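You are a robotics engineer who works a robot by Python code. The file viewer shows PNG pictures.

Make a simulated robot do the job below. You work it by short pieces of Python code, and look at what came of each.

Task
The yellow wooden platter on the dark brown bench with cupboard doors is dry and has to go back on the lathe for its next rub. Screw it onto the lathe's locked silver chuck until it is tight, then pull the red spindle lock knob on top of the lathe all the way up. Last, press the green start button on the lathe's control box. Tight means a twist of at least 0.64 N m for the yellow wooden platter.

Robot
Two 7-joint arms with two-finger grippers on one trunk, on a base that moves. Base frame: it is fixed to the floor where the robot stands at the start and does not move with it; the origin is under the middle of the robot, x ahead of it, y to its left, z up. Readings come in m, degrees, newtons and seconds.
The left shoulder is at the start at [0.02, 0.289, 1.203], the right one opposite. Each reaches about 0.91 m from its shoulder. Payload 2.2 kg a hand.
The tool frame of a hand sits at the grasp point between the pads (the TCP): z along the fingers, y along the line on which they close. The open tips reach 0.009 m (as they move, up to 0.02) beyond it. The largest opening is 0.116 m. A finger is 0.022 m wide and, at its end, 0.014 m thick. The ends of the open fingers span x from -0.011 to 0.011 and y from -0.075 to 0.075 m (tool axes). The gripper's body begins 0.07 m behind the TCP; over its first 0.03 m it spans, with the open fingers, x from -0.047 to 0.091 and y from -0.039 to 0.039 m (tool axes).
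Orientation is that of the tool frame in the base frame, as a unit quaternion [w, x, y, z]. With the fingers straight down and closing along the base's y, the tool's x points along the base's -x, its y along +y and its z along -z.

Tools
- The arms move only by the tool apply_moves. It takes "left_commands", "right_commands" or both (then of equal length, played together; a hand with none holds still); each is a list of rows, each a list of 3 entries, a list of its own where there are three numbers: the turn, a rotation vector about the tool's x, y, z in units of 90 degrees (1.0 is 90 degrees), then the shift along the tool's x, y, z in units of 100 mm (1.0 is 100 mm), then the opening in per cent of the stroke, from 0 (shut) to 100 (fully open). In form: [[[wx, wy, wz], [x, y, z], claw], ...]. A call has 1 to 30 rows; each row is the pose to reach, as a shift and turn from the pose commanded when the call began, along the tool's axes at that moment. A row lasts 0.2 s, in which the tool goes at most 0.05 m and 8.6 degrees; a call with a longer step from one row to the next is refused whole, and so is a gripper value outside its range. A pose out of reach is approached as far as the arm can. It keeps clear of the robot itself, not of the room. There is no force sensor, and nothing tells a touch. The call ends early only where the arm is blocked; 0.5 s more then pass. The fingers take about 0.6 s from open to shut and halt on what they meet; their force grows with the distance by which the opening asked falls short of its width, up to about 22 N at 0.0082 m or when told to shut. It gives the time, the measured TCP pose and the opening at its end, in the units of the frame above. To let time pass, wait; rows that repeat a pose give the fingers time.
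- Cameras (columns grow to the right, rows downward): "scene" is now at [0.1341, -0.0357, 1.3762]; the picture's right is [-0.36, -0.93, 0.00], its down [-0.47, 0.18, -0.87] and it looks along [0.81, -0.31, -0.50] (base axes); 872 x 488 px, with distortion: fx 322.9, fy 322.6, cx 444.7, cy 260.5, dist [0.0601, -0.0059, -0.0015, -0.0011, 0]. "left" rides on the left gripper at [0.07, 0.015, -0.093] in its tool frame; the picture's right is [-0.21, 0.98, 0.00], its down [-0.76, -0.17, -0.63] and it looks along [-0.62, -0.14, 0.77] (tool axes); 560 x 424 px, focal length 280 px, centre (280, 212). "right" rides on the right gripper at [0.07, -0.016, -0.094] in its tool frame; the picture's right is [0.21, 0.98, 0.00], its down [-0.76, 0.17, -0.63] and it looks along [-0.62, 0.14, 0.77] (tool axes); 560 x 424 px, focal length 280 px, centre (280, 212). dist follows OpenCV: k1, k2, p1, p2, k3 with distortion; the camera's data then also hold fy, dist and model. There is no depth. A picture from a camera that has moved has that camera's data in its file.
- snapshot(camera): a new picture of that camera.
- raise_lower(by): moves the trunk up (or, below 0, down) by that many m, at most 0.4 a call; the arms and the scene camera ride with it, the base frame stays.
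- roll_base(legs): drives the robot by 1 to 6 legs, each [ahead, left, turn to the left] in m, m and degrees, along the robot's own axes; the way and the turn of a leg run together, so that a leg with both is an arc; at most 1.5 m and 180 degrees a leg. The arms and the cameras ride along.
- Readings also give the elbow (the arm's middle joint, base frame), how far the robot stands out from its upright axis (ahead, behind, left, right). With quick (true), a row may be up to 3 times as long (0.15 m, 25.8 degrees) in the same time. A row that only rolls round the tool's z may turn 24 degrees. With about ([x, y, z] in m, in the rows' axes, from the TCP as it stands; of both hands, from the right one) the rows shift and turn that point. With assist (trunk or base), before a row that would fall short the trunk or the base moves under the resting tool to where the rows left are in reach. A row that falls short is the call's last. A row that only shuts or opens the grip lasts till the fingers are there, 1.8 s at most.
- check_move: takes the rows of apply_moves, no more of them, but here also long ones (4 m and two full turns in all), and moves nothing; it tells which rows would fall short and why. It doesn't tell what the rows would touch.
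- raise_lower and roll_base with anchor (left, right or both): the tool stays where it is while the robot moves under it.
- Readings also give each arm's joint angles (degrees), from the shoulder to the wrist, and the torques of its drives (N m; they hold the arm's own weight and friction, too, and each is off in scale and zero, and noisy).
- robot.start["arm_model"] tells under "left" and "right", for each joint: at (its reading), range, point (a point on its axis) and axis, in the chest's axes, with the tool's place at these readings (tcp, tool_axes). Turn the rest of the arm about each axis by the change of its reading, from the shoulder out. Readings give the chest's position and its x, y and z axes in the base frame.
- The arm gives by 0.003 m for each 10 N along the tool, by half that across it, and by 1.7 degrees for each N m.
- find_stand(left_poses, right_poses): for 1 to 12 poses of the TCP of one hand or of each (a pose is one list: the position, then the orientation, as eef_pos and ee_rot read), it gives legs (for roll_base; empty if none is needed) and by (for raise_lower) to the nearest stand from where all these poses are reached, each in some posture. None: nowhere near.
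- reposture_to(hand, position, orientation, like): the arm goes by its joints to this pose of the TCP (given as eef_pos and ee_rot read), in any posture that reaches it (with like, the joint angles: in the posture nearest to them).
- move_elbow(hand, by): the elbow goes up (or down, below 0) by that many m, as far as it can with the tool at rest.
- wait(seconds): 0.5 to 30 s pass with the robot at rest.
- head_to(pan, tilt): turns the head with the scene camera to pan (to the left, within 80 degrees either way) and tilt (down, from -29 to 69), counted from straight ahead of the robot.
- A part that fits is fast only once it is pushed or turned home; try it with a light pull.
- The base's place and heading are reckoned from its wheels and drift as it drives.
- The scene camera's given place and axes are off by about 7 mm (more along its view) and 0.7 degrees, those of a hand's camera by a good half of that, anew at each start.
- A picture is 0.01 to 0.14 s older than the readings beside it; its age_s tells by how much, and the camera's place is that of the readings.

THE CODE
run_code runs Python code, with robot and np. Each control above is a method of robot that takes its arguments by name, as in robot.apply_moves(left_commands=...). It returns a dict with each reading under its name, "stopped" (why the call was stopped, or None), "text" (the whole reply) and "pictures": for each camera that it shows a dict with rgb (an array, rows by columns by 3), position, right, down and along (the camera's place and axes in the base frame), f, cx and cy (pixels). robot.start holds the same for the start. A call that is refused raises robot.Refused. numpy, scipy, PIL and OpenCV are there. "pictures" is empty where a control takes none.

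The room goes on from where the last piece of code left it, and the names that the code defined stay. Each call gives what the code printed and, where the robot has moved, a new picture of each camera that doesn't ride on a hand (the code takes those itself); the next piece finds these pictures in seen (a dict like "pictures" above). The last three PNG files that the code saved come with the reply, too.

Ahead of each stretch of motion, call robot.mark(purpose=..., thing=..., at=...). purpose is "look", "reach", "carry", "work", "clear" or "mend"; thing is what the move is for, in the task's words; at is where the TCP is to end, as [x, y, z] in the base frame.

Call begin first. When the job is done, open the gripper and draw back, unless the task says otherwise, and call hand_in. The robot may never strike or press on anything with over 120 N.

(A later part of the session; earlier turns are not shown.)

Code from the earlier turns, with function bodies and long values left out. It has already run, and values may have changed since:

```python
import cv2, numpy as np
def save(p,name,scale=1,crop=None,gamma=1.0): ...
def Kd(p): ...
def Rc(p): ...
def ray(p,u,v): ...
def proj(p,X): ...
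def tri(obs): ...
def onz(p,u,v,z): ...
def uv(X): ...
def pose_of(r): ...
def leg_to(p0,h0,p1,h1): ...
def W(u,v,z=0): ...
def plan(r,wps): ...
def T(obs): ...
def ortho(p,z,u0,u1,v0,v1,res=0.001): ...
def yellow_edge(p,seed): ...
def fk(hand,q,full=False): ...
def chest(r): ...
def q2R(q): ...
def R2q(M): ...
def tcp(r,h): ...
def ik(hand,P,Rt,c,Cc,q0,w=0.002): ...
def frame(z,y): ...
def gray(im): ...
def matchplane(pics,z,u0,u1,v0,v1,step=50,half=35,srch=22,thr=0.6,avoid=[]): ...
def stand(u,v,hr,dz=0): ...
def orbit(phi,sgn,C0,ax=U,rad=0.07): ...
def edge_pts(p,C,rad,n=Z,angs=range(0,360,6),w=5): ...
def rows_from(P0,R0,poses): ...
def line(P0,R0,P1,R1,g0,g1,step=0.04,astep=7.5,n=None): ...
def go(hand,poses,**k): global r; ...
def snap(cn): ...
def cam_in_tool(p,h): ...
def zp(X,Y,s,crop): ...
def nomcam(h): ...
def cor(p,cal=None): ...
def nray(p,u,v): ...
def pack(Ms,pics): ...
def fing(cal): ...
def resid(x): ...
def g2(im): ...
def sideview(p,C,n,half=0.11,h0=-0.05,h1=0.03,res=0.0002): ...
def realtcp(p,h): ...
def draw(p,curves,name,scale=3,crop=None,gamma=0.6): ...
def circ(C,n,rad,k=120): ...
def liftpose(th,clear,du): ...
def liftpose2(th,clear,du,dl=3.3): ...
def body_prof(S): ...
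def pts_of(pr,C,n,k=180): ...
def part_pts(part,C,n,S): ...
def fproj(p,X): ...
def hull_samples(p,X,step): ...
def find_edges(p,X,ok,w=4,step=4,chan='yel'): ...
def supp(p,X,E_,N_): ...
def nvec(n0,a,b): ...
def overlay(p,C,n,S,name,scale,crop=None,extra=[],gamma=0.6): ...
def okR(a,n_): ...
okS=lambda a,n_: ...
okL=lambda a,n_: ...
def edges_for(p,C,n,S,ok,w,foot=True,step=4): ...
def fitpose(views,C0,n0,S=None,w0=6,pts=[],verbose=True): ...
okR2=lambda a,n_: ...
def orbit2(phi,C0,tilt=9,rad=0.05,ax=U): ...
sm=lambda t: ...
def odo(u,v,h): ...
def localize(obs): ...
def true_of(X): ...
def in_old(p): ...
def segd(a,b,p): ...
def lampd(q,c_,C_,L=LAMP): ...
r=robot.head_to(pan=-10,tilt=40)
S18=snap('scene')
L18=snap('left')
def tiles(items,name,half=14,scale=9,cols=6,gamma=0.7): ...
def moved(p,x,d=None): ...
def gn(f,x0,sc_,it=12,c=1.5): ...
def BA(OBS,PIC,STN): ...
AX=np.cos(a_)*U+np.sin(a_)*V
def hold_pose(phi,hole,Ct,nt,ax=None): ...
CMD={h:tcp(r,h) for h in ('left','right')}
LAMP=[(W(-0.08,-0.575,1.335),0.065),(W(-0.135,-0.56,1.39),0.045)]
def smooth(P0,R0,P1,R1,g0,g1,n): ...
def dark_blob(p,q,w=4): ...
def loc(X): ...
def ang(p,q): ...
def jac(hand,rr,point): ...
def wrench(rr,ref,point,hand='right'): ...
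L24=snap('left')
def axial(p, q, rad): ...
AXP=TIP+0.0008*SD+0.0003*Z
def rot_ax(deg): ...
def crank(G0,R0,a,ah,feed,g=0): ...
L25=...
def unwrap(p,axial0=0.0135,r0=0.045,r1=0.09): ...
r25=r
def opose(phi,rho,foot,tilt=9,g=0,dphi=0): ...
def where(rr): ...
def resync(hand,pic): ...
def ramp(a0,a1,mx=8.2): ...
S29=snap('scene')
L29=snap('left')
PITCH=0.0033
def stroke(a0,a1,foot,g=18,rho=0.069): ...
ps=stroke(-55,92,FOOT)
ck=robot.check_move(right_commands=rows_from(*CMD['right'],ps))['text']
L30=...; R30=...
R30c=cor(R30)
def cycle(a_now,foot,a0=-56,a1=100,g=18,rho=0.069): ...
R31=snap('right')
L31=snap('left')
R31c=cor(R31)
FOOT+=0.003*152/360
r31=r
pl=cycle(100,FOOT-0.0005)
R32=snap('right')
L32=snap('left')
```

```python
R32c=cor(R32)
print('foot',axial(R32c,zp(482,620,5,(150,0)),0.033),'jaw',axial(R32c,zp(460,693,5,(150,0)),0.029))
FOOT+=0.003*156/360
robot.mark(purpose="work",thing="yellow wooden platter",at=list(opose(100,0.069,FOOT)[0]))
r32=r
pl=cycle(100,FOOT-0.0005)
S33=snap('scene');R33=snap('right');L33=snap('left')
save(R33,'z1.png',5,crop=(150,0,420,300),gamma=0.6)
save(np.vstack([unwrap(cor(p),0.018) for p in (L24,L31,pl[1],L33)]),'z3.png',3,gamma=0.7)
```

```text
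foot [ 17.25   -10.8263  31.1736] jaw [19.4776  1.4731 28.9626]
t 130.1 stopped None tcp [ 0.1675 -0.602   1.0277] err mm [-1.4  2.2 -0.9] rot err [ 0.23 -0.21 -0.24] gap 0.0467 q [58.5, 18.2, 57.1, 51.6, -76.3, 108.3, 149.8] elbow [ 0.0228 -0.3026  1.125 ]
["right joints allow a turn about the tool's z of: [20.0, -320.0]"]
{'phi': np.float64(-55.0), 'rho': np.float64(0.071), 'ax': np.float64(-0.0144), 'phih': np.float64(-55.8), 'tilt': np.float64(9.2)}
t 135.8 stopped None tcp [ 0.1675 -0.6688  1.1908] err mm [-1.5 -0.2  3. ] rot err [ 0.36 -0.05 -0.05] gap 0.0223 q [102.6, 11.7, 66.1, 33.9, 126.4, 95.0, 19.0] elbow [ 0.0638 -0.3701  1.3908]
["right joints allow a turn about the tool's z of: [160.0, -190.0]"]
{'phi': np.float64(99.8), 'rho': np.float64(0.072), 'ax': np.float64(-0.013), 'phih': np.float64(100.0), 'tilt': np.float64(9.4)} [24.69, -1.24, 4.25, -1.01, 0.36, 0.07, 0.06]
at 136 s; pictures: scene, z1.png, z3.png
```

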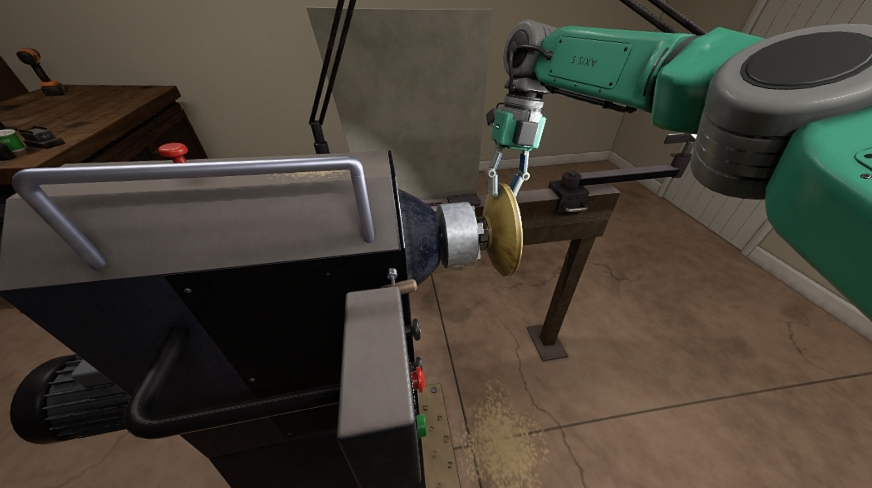

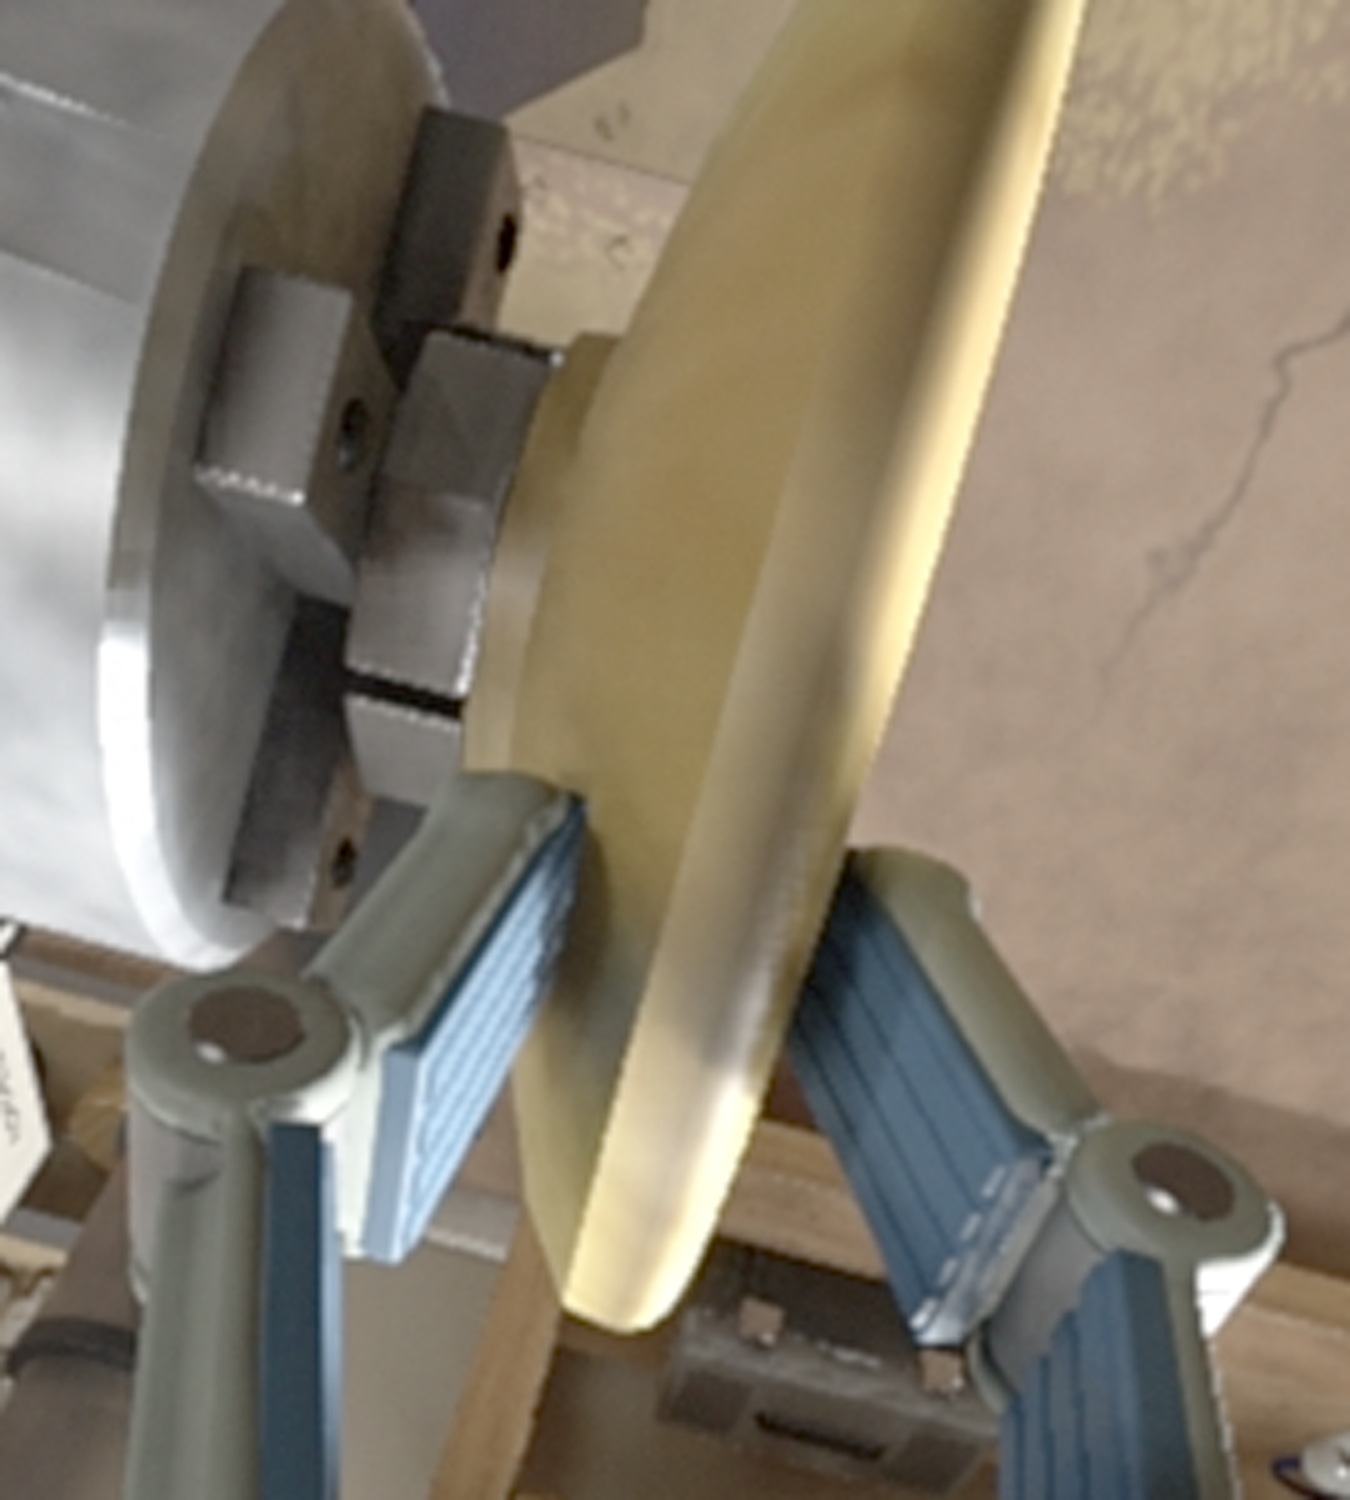

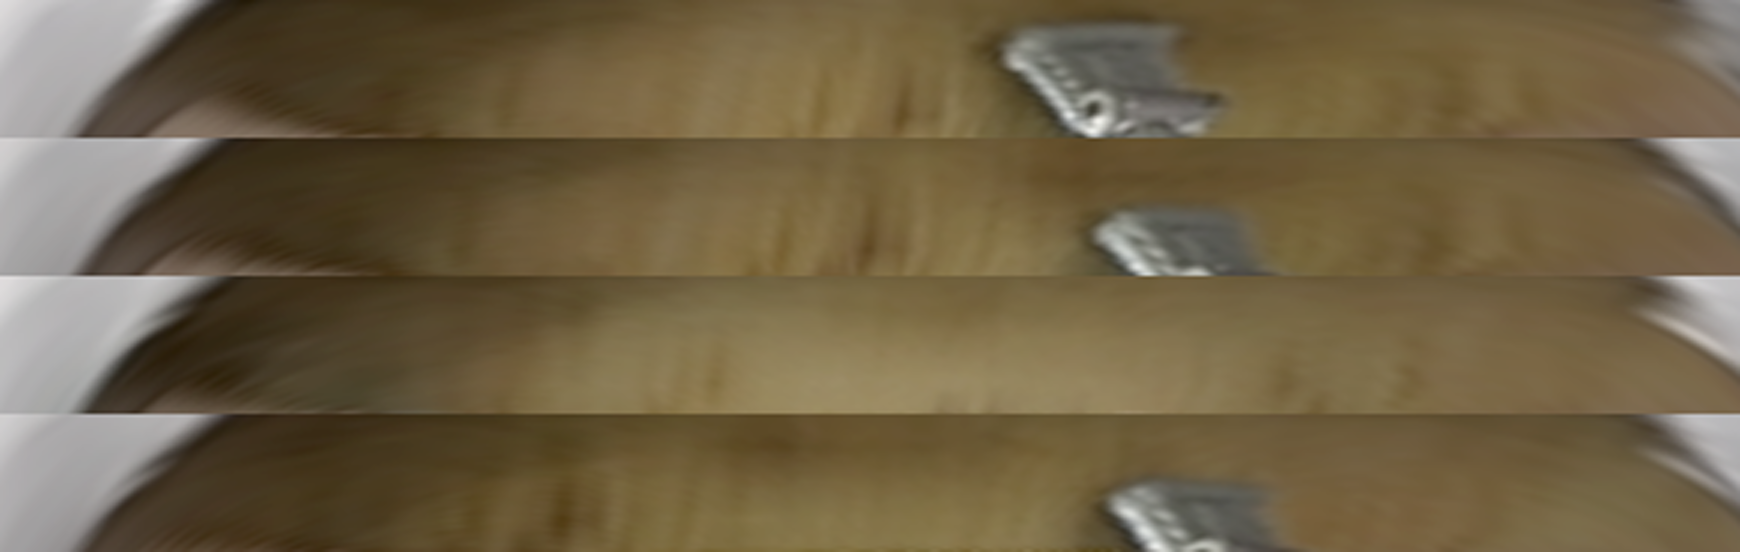

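```python
FOOT+=0.003*153/360
def sig_(p):
    im=unwrap(cor(p),0.0185,0.055,0.088).astype(np.float32);g=np.log(im[...,1]+5);y=(im[...,0]+im[...,1])/2-im[...,2]
    ok=cv2.erode((y>0.28*im[...,1]).astype(np.uint8),np.ones((5,21),np.uint8)).astype(np.float32)
    hp=cv2.GaussianBlur(g,(0,0),1.5)-cv2.GaussianBlur(g*ok,(0,0),8)/(cv2.GaussianBlur(ok,(0,0),8)+1e-3);ok[:,:130]=0;ok[:,520:]=0
    return hp*ok,ok
def turned(pa,pb,lo=-10,hi=110):
    a,ma=sig_(pa);b,mb=sig_(pb);best=[]
    for s_ in range(int(lo*2),int(hi*2)):
        a2,m2=np.roll(a,s_,1),np.roll(ma,s_,1)*mb
        best.append(((a2*b*m2).sum()/np.sqrt((a2**2*m2).sum()*(b**2*m2).sum()+1e-9),s_/2))
    v=np.array(best);i=int(v[:,0].argmax());d=0
    if 0<i<len(v)-1: d=0.25*(v[i-1,0]-v[i+1,0])/(v[i-1,0]-2*v[i,0]+v[i+1,0])
    return round(v[i,1]+d,2),round(v[i,0],2)
print(turned(L24,L25),turned(L31,L24))
robot.mark(purpose="work",thing="yellow wooden platter",at=list(opose(20,0.069,FOOT)[0]))
F_=FOOT-0.0008
go('right',[opose(100,0.069,F_,9,42)]+[opose(ph,0.069,F_,9,42) for ph in ramp(100,-56)]);print(where(r),r['right_joint torques'])
L34=snap('left')
go('right',stroke(-56,15,F_)[1:]);print(where(r),r['right_joint torques'])
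L35=snap('left');R35=snap('right');S35=snap('scene');print('turned',turned(L34,L35))
save(R35,'z1.png',5,crop=(150,0,420,300),gamma=0.6)
save(np.vstack([unwrap(cor(p),0.0185) for p in (L24,L34,L35)]),'z3.png',3,gamma=0.7)
```

```text
(np.float64(39.42), np.float64(0.44)) (np.float64(5.58), np.float64(0.61))
t 141.1 stopped None tcp [ 0.1696 -0.6023  1.0279] err mm [-0.3  2.  -0.7] rot err [ 0.03 -0.3  -0.18] gap 0.0476 q [59.1, 17.5, 55.3, 51.5, -74.4, 109.1, 150.0] elbow [ 0.0267 -0.3029  1.1227]
["right joints allow a turn about the tool's z of: [20.0, -320.0]"]
{'phi': np.float64(-55.1), 'rho': np.float64(0.0707), 'ax': np.float64(-0.0124), 'phih': np.float64(-55.7), 'tilt': np.float64(9.0)} [20.56, -0.76, 4.32, -0.18, -0.29, 0.49, 0.15]
t 144.4 stopped None tcp [ 0.1703 -0.5635  1.1207] err mm [-1.   5.1 -3.4] rot err [ 0.26 -0.86  0.09] gap 0.0222 q [93.4, 49.7, 59.3, 125.7, -9.4, 63.8, 111.9] elbow [-0.1437 -0.2609  1.3244]
["right joints allow a turn about the tool's z of: [120.0, -220.0]"]
{'phi': np.float64(11.2), 'rho': np.float64(0.0732), 'ax': np.float64(-0.0124), 'phih': np.float64(15.9), 'tilt': np.float64(9.3)} [20.2, -0.5, 11.95, 0.54, -2.33, 1.23, 0.08]
turned (np.float64(49.61), np.float64(0.85))
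at 144 s; pictures: scene, z1.png, z3.png
```

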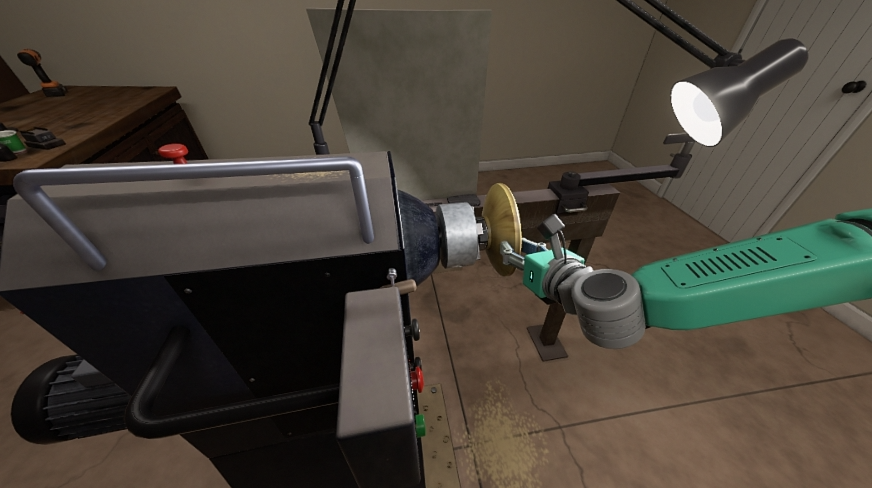

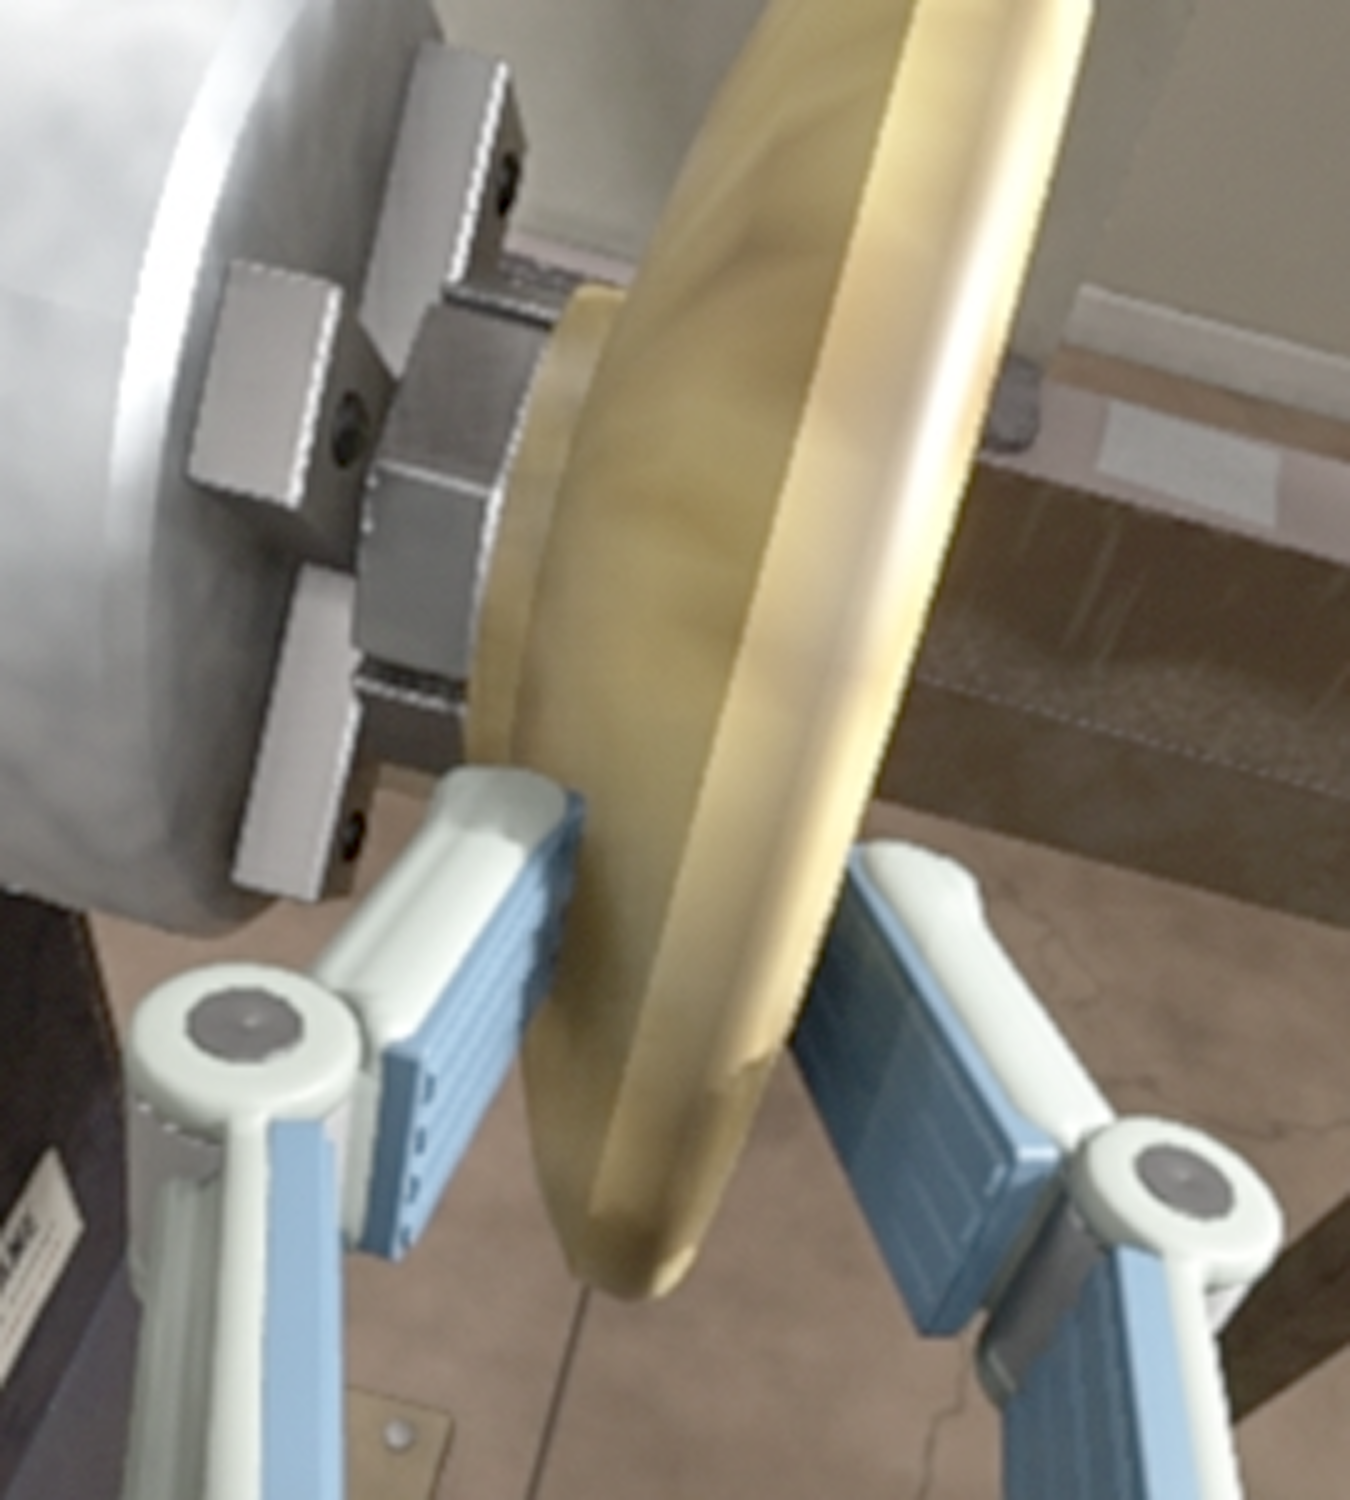

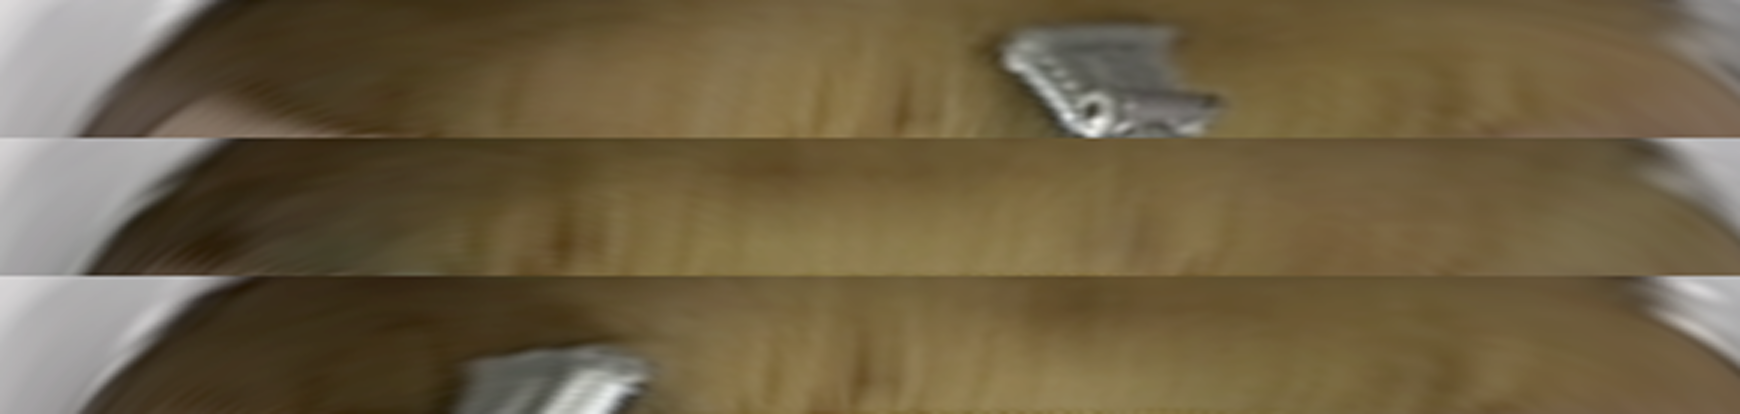

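```python
r35=r
def greg(q,Cc=np.eye(3)):
    def pts(q):
        P,M,p=fk('right',q,True);w=p[5]
        return np.array([p[3][2],w[2],(w+M[:,2])[2]-w[2],(w+M[:,0])[2]-w[2],(P+0.078*M[:,2])[2]])
    q=np.array(q,float);J=[]
    for i in range(7):
        dq=q.copy();dq[i]+=0.01;J.append((pts(dq)-pts(q))/np.radians(0.01)*9.81)
    return np.array(J)
D=[([161.1,7.4,25.4,49.6,-16,-115,15.4],[13.9,-1.1,1.8,-5.2,0,-0.13,0.09],0),
([99.2,7.1,56.2,23.7,135.9,88.8,10.8],[26.3,-1.05,3.24,-3.42,0.31,-0.03,0.08],0),
([59.1,18.9,56,53.1,-75.1,108.1,149.7],[19.53,-0.06,4.96,0.05,-0.13,0.53,0.11],0),
([59.1,17.5,55.3,51.5,-74.4,109.1,150],[20.56,-0.76,4.32,-0.18,-0.29,0.49,0.15],0),
([110.5,21.7,53.5,55.4,134.8,79.6,20.9],[27.96,-1.45,7.87,-4.02,0.52,-0.22,0.12],1),
([110.3,20.4,53.9,55.2,135.0,79.3,22.1],[28.26,-1.32,8.02,-3.81,0.5,-0.18,0.13],1),
([148.4,27.2,56.8,80.6,144.9,90.5,53.8],[18.88,-2.3,7.73,-6.54,0.285,-0.56,0.065],1),
([120.1,18.9,49.2,79.9,129.8,73.4,-46.3],[25.88,-0.85,8.25,-3.9,0.43,0.39,0.14],1),
([105.1,-4.8,13.1,99.2,12.7,71.3,77.1],[22.09,0.21,1.52,-2.03,-0.36,1.46,0.09],0.4)]
wj=1/np.array([.6,.6,.3,.35,.08,.08,.04]);A=[];b=[]
for q,t,k in D:
    G=greg(q)*[1,1,1,1,k];A.append(np.hstack([G,np.eye(7)])*wj[:,None]);b.append(np.array(t)*wj)
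gp=np.linalg.lstsq(np.vstack(A),np.concatenate(b),rcond=None)[0];print(gp);print((np.vstack(A)@gp-np.concatenate(b)).reshape(-1,7)/wj)
def twist(rr,base=None):
    q=rr['right_joint angles'];d=np.array(rr['right_joint torques'])-(greg(q)[:,:4]@gp[:4]+gp[5:] if base is None else np.array(base))
    P,M=tcp(rr,'right');G=P+0.019*M[:,2];J=jac('right',rr,G)
    A=np.vstack([J*wj[:,None],np.diag([1/30]*3+[1/0.4,1/0.4,1/0.4])]);x=np.linalg.lstsq(A,np.r_[d*wj,np.zeros(6)],rcond=None)[0]
    rv=G-AXP;cvec=np.r_[np.cross(AX,rv),AX];cov=np.linalg.inv(A.T@A)
    e=rv-AX*(rv@AX);e/=np.linalg.norm(e)
    return dict(T=round(float(cvec@x),2),sd=round(float(np.sqrt(cvec@cov@cvec)),2),Ft=round(float(x[:3]@np.cross(AX,e)),1),Fr=round(float(x[:3]@e),1),Fa=round(float(x[:3]@AX),1),M=round(float(x[3:]@AX),2),d=d.round(2))
for rr in (r25,r31,r32,r35): print(twist(rr))
```

```text
[ 2.777   2.3107  0.1069  0.0018  0.6047  0.7641 -0.9606 -0.0605  1.0316
  0.0147 -0.0859  0.1076]
[[ 0.396   0.0466 -0.1559 -0.0755  0.017   0.0329  0.0176]
 [ 0.0443  0.1596  0.1919  0.2224 -0.0761 -0.0258  0.024 ]
 [ 0.3734 -0.0144 -0.2081  0.339  -0.0224 -0.0405  0.    ]
 [-0.5512  0.494   0.316   0.4332  0.1483 -0.0154 -0.04  ]
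 [ 0.0988 -0.3602  0.0313 -0.0974  0.0565  0.1422 -0.0159]
 [-0.1207 -0.2594 -0.1314 -0.33    0.0798  0.088  -0.0259]
 [-0.0352 -0.0738 -0.3037  0.2262  0.0023  0.0365  0.0392]
 [-0.6949  0.1662  0.0233 -0.4855 -0.2289 -0.2995 -0.0341]
 [ 0.4896 -0.1586  0.2367 -0.2325  0.0234  0.0816  0.0351]]
{'T': 0.29, 'sd': 0.45, 'Ft': 7.0, 'Fr': -9.0, 'Fa': 1.3, 'M': -0.14, 'd': array([-7.52, -1.01, -0.84,  3.78, -0.24,  0.55, -0.5 ])}
{'T': -0.21, 'sd': 0.49, 'Ft': -0.1, 'Fr': -0.8, 'Fa': 2.8, 'M': -0.2, 'd': array([ 0.71, -0.96,  0.08,  1.07,  0.71, -0.48,  0.13])}
{'T': -0.09, 'sd': 0.49, 'Ft': -0.0, 'Fr': 4.6, 'Fa': 0.4, 'M': -0.09, 'd': array([ 3.58,  0.23,  0.74, -0.6 ,  0.16, -0.21,  0.17])}
{'T': 0.29, 'sd': 0.28, 'Ft': 6.9, 'Fr': -2.9, 'Fa': -0.6, 'M': -0.22, 'd': array([ 3.61,  0.84,  3.92, -1.77, -1.48,  0.98, -0.03])}
at 144 s; pictures: none, as the robot has not moved
```

```python
P0,R0=CMD['right'];F_=F_+PITCH*71/360
robot.mark(purpose="work",thing="yellow wooden platter",at=list(opose(23,0.069,F_)[0]))
go('right',[(P0,R0,0)]+[opose(ph,0.069,F_,9,0) for ph in (18,21,23)]);print(where(r),r['right_joint torques'],twist(r));r36=r
L36=snap('left');R36=snap('right');S36=snap('scene');print('turned',turned(L35,L36,-10,30))
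save(np.hstack([R35['rgb'][:300,170:400],R36['rgb'][:300,170:400]]),'z1.png',3.8,gamma=0.6)
```

```text
t 146.2 stopped None tcp [ 0.1689 -0.5641  1.1303] err mm [-2.3  8.5 -5.4] rot err [ 0.16 -1.    0.05] gap 0.022 q [99.3, 49.4, 59.3, 125.8, 5.8, 59.5, 107.0] elbow [-0.1431 -0.2572  1.3523]
["right joints allow a turn about the tool's z of: [130.0, -210.0]"]
{'phi': np.float64(16.5), 'rho': np.float64(0.0752), 'ax': np.float64(-0.0138), 'phih': np.float64(24.0), 'tilt': np.float64(9.2)} [25.93, -1.06, 15.66, -2.54, -4.01, 1.23, 0.06] {'T': 0.75, 'sd': 0.27, 'Ft': 14.4, 'Fr': -6.9, 'Fa': -0.2, 'M': -0.33, 'd': array([ 9.11,  0.9 ,  7.44, -4.13, -3.21,  1.09, -0.05])}
turned (np.float64(3.98), np.float64(0.85))
at 146 s; pictures: scene, z1.png
```

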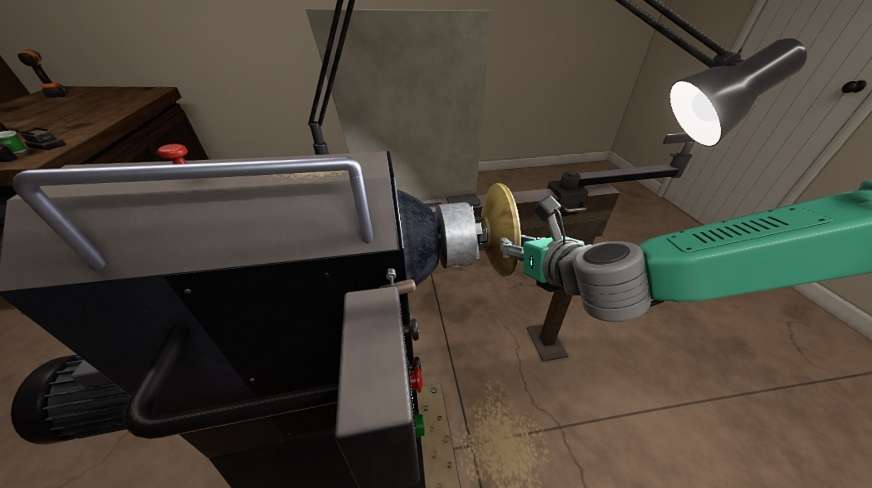

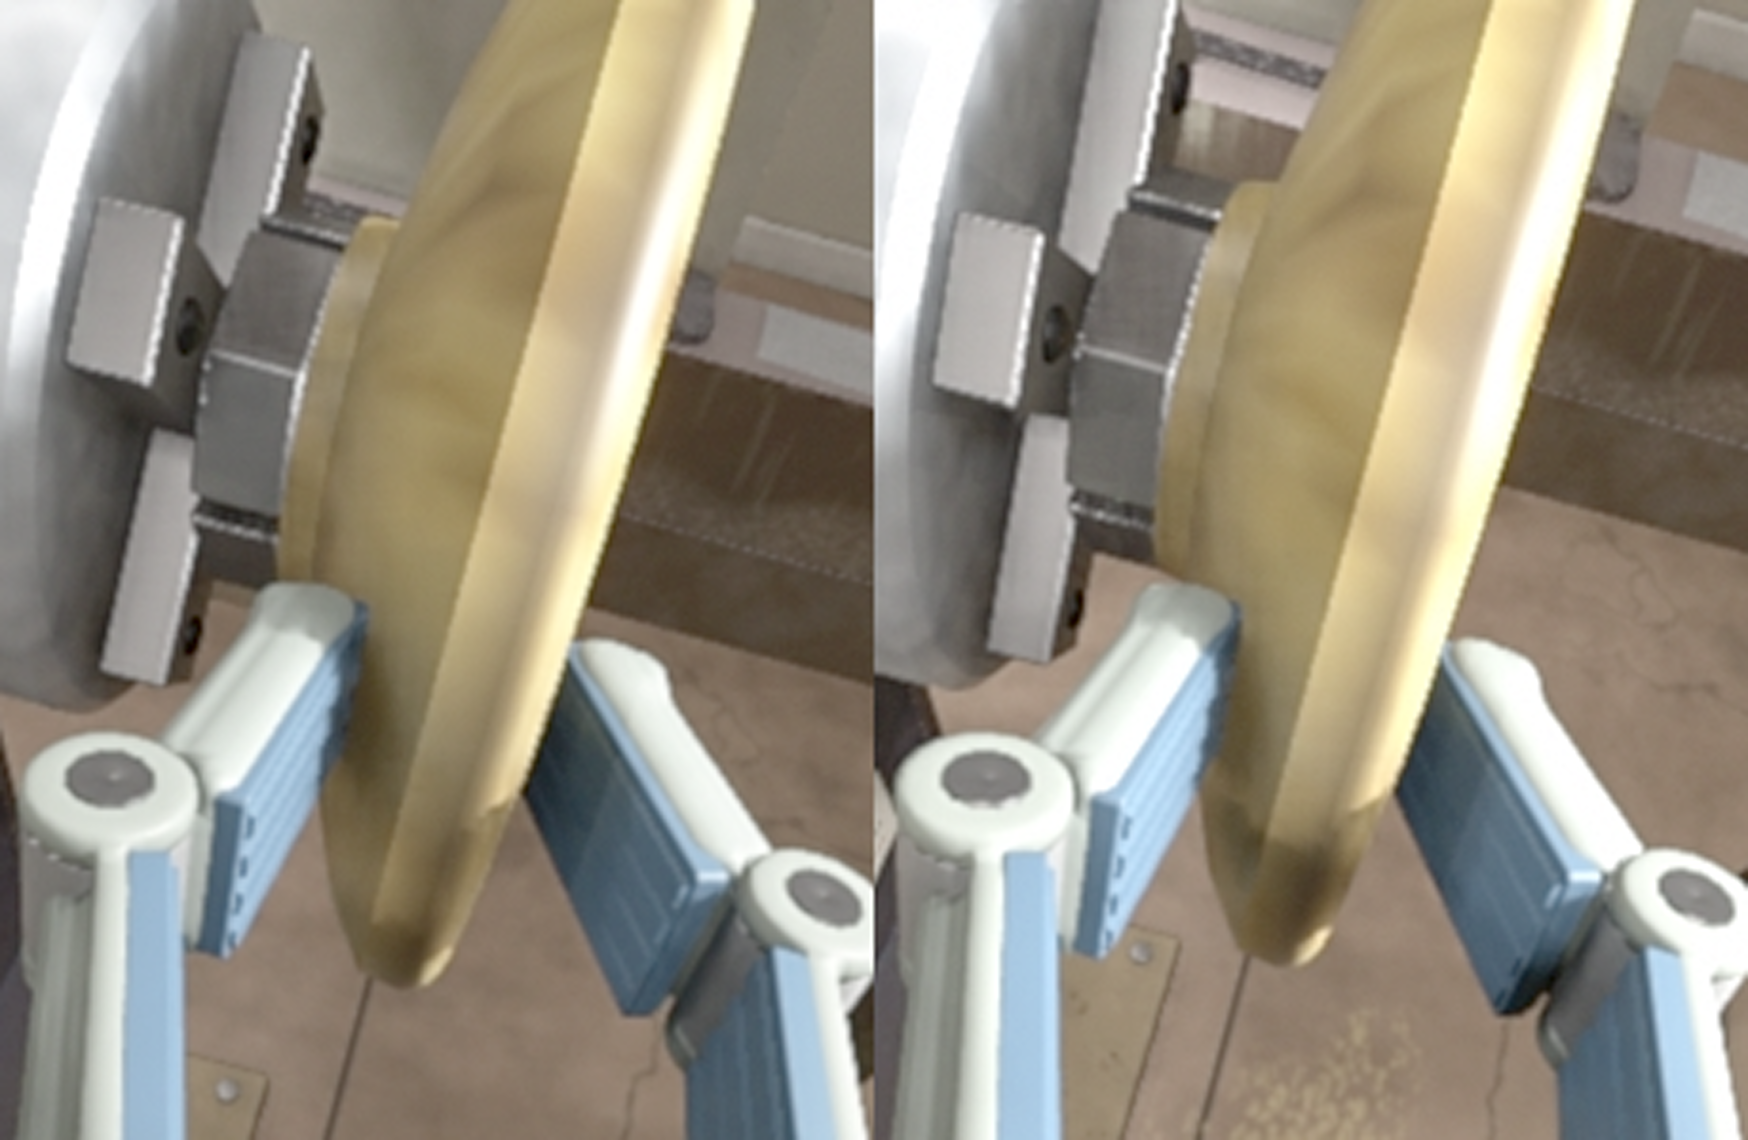

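```python
go('right',[opose(ph,0.069,F_,9,0) for ph in (25.5,27.5)]);print(where(r),r['right_joint torques'],twist(r));r37=r
L37=snap('left');R37=snap('right');S37=snap('scene');print('turned',turned(L36,L37,-10,30),turned(L35,L37,-10,30))
save(np.hstack([R36['rgb'][:300,170:400],R37['rgb'][:300,170:400]]),'z1.png',3.8,gamma=0.6)
```

```text
t 146.9 stopped None tcp [ 0.1701 -0.566   1.1341] err mm [-1.   9.5 -7.8] rot err [ 0.05 -1.36  0.2 ] gap 0.022 q [102.7, 49.0, 59.1, 125.2, 14.7, 57.0, 104.0] elbow [-0.1412 -0.2608  1.3678]
["right joints allow a turn about the tool's z of: [130.0, -220.0]"]
{'phi': np.float64(18.5), 'rho': np.float64(0.0747), 'ax': np.float64(-0.0125), 'phih': np.float64(28.9), 'tilt': np.float64(9.1)} [27.01, -2.47, 17.4, -3.93, -4.34, 1.04, 0.23] {'T': 1.14, 'sd': 0.26, 'Ft': 17.1, 'Fr': -8.4, 'Fa': 2.5, 'M': -0.15, 'd': array([10.04, -0.17,  9.09, -5.07, -3.58,  0.97,  0.12])}
turned (np.float64(3.63), np.float64(0.8)) (np.float64(7.55), np.float64(0.74))
at 147 s; pictures: scene, z1.png
```

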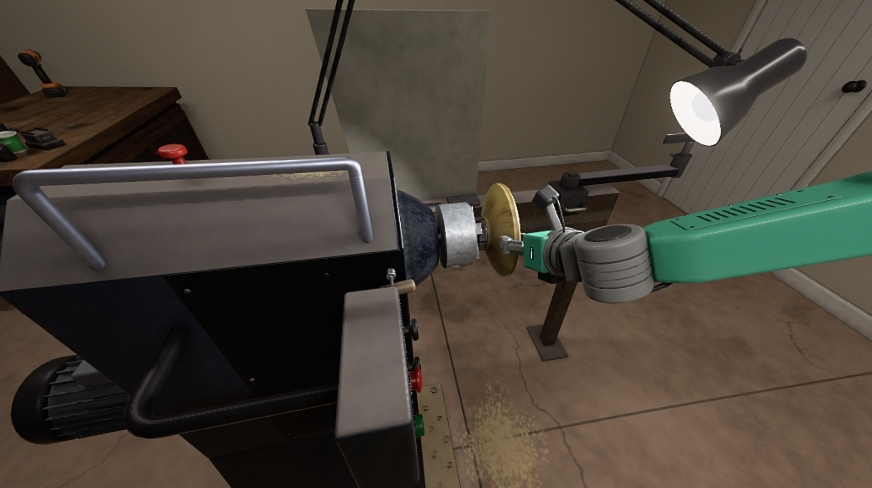

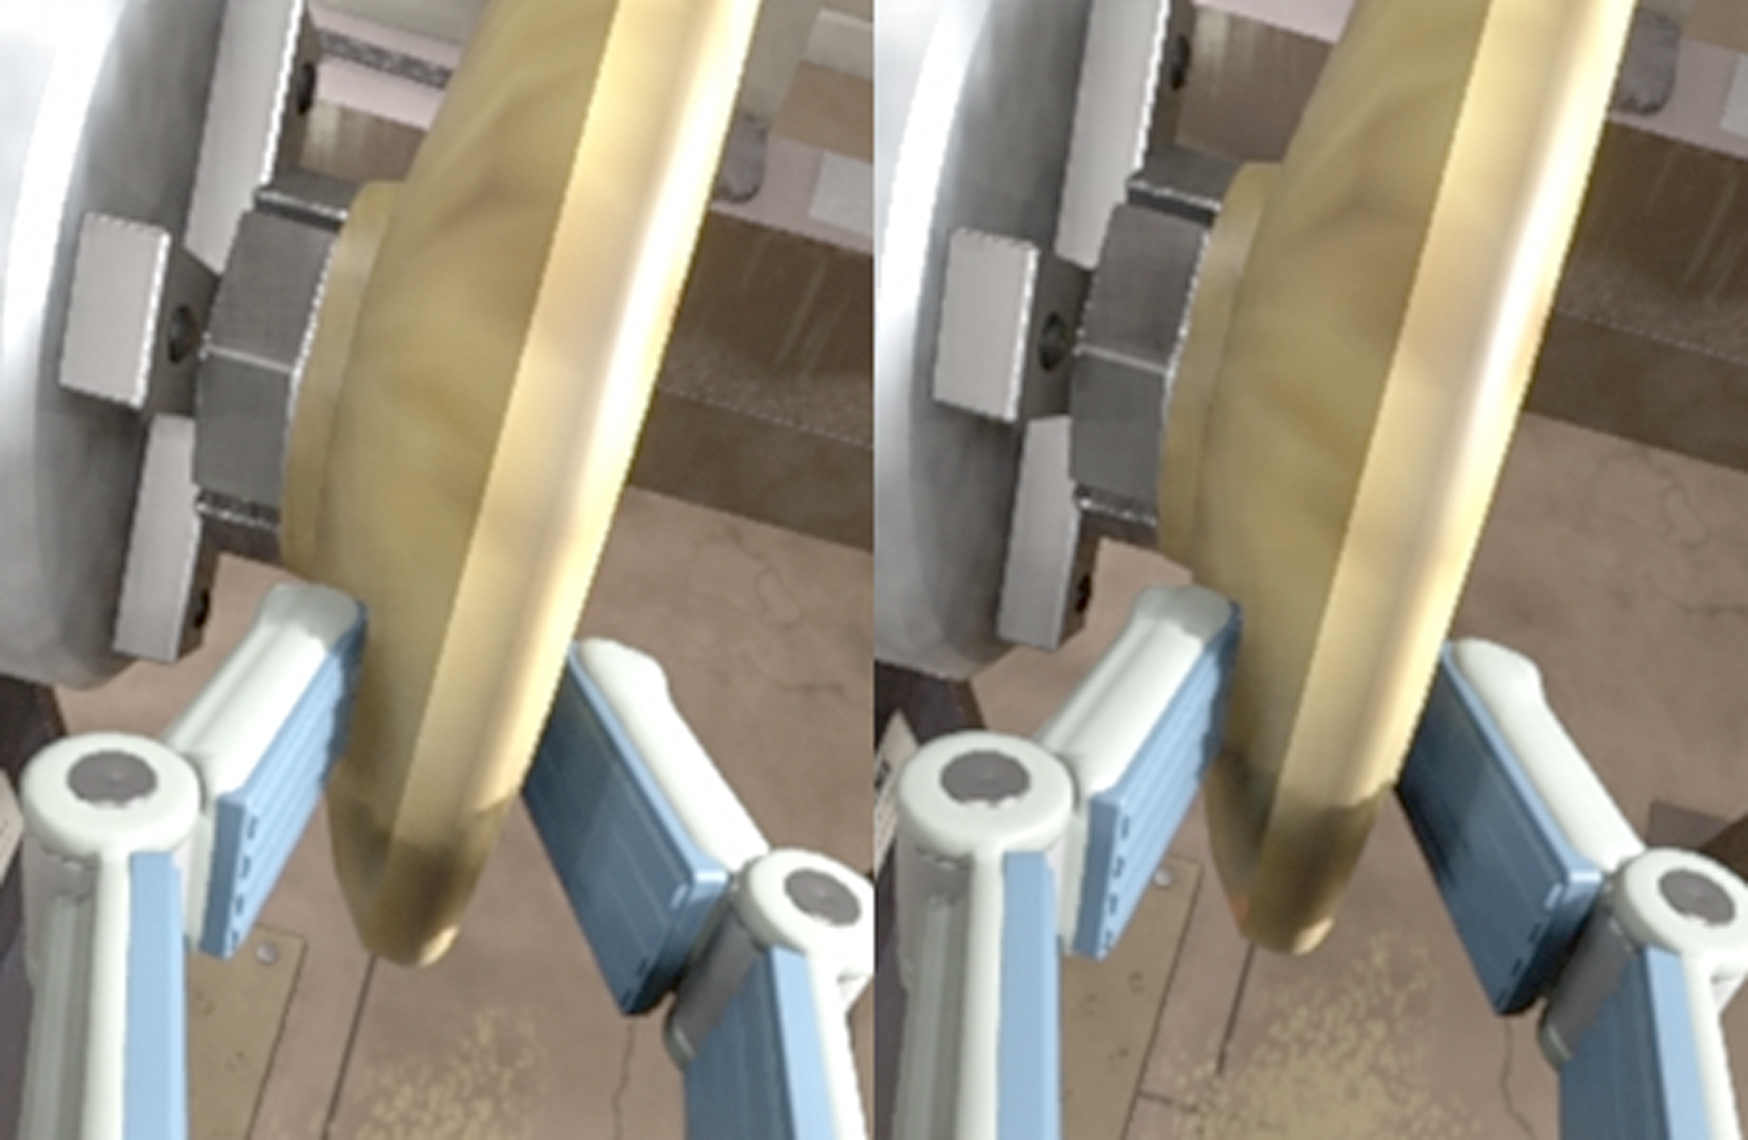

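```python
pu=opose(21.5,0.073,F_,9,0,6.5)
robot.mark(purpose="clear",thing="yellow wooden platter",at=list(opose(24,0.14,F_,9,42,4)[0]))
go('right',[pu,(pu[0],pu[1],44)]);print(where(r),r['right_joint torques'],twist(r));r38=r
base=np.array(r38['right_joint torques'])+(greg(r37['right_joint angles'])-greg(r38['right_joint angles']))[:,:4]@gp[:4]
print('tightening, against the unloaded arm:',twist(r37,base))
L38=snap('left');R38=snap('right');S38=snap('scene');print('turned',turned(L37,L38,-10,30))
S38c,L38c=cor(S38),cor(L38)
print('bar r',T([(cor(S18),353,162),(cor(L18),225,152)]),'bar l',T([(cor(S18),24,179),(cor(L18),467,95)]))
save(S18,'z1.png',14,crop=(145,130,205,185));save(L18,'z2.png',14,crop=(375,155,430,205));save(R38,'z3.png',2.5,gamma=0.7)
```

```text
t 148.2 stopped None tcp [ 0.169  -0.5664  1.1366] err mm [-1.3  2.4 -0.3] rot err [-0.31 -0.29  0.14] gap 0.0499 q [102.6, 49.2, 59.2, 125.5, 14.1, 57.7, 104.3] elbow [-0.1434 -0.2585  1.3667]
["right joints allow a turn about the tool's z of: [130.0, -220.0]"]
{'phi': np.float64(20.5), 'rho': np.float64(0.0751), 'ax': np.float64(-0.0137), 'phih': np.float64(28.3), 'tilt': np.float64(8.7)} [16.83, -1.69, 8.59, 1.31, -1.07, 0.06, 0.23] {'T': -0.41, 'sd': 0.26, 'Ft': -0.1, 'Fr': 0.8, 'Fa': -0.7, 'M': -0.41, 'd': array([-0.09,  0.61,  0.29,  0.15, -0.3 , -0.01,  0.12])}
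tightening, against the unloaded arm: {'T': 1.55, 'sd': 0.26, 'Ft': 17.2, 'Fr': -9.2, 'Fa': 3.1, 'M': 0.27, 'd': array([10.13, -0.78,  8.8 , -5.22, -3.28,  0.99,  0.  ])}
turned (np.float64(-1.19), np.float64(0.85))
bar r (array([ 0.4261, -0.5571,  1.3051]), [0.002, 0.002]) bar l (array([ 0.7537, -0.5622,  1.3041]), [0.0004, 0.0004])
at 148 s; pictures: scene, z1.png, z2.png, z3.png
```

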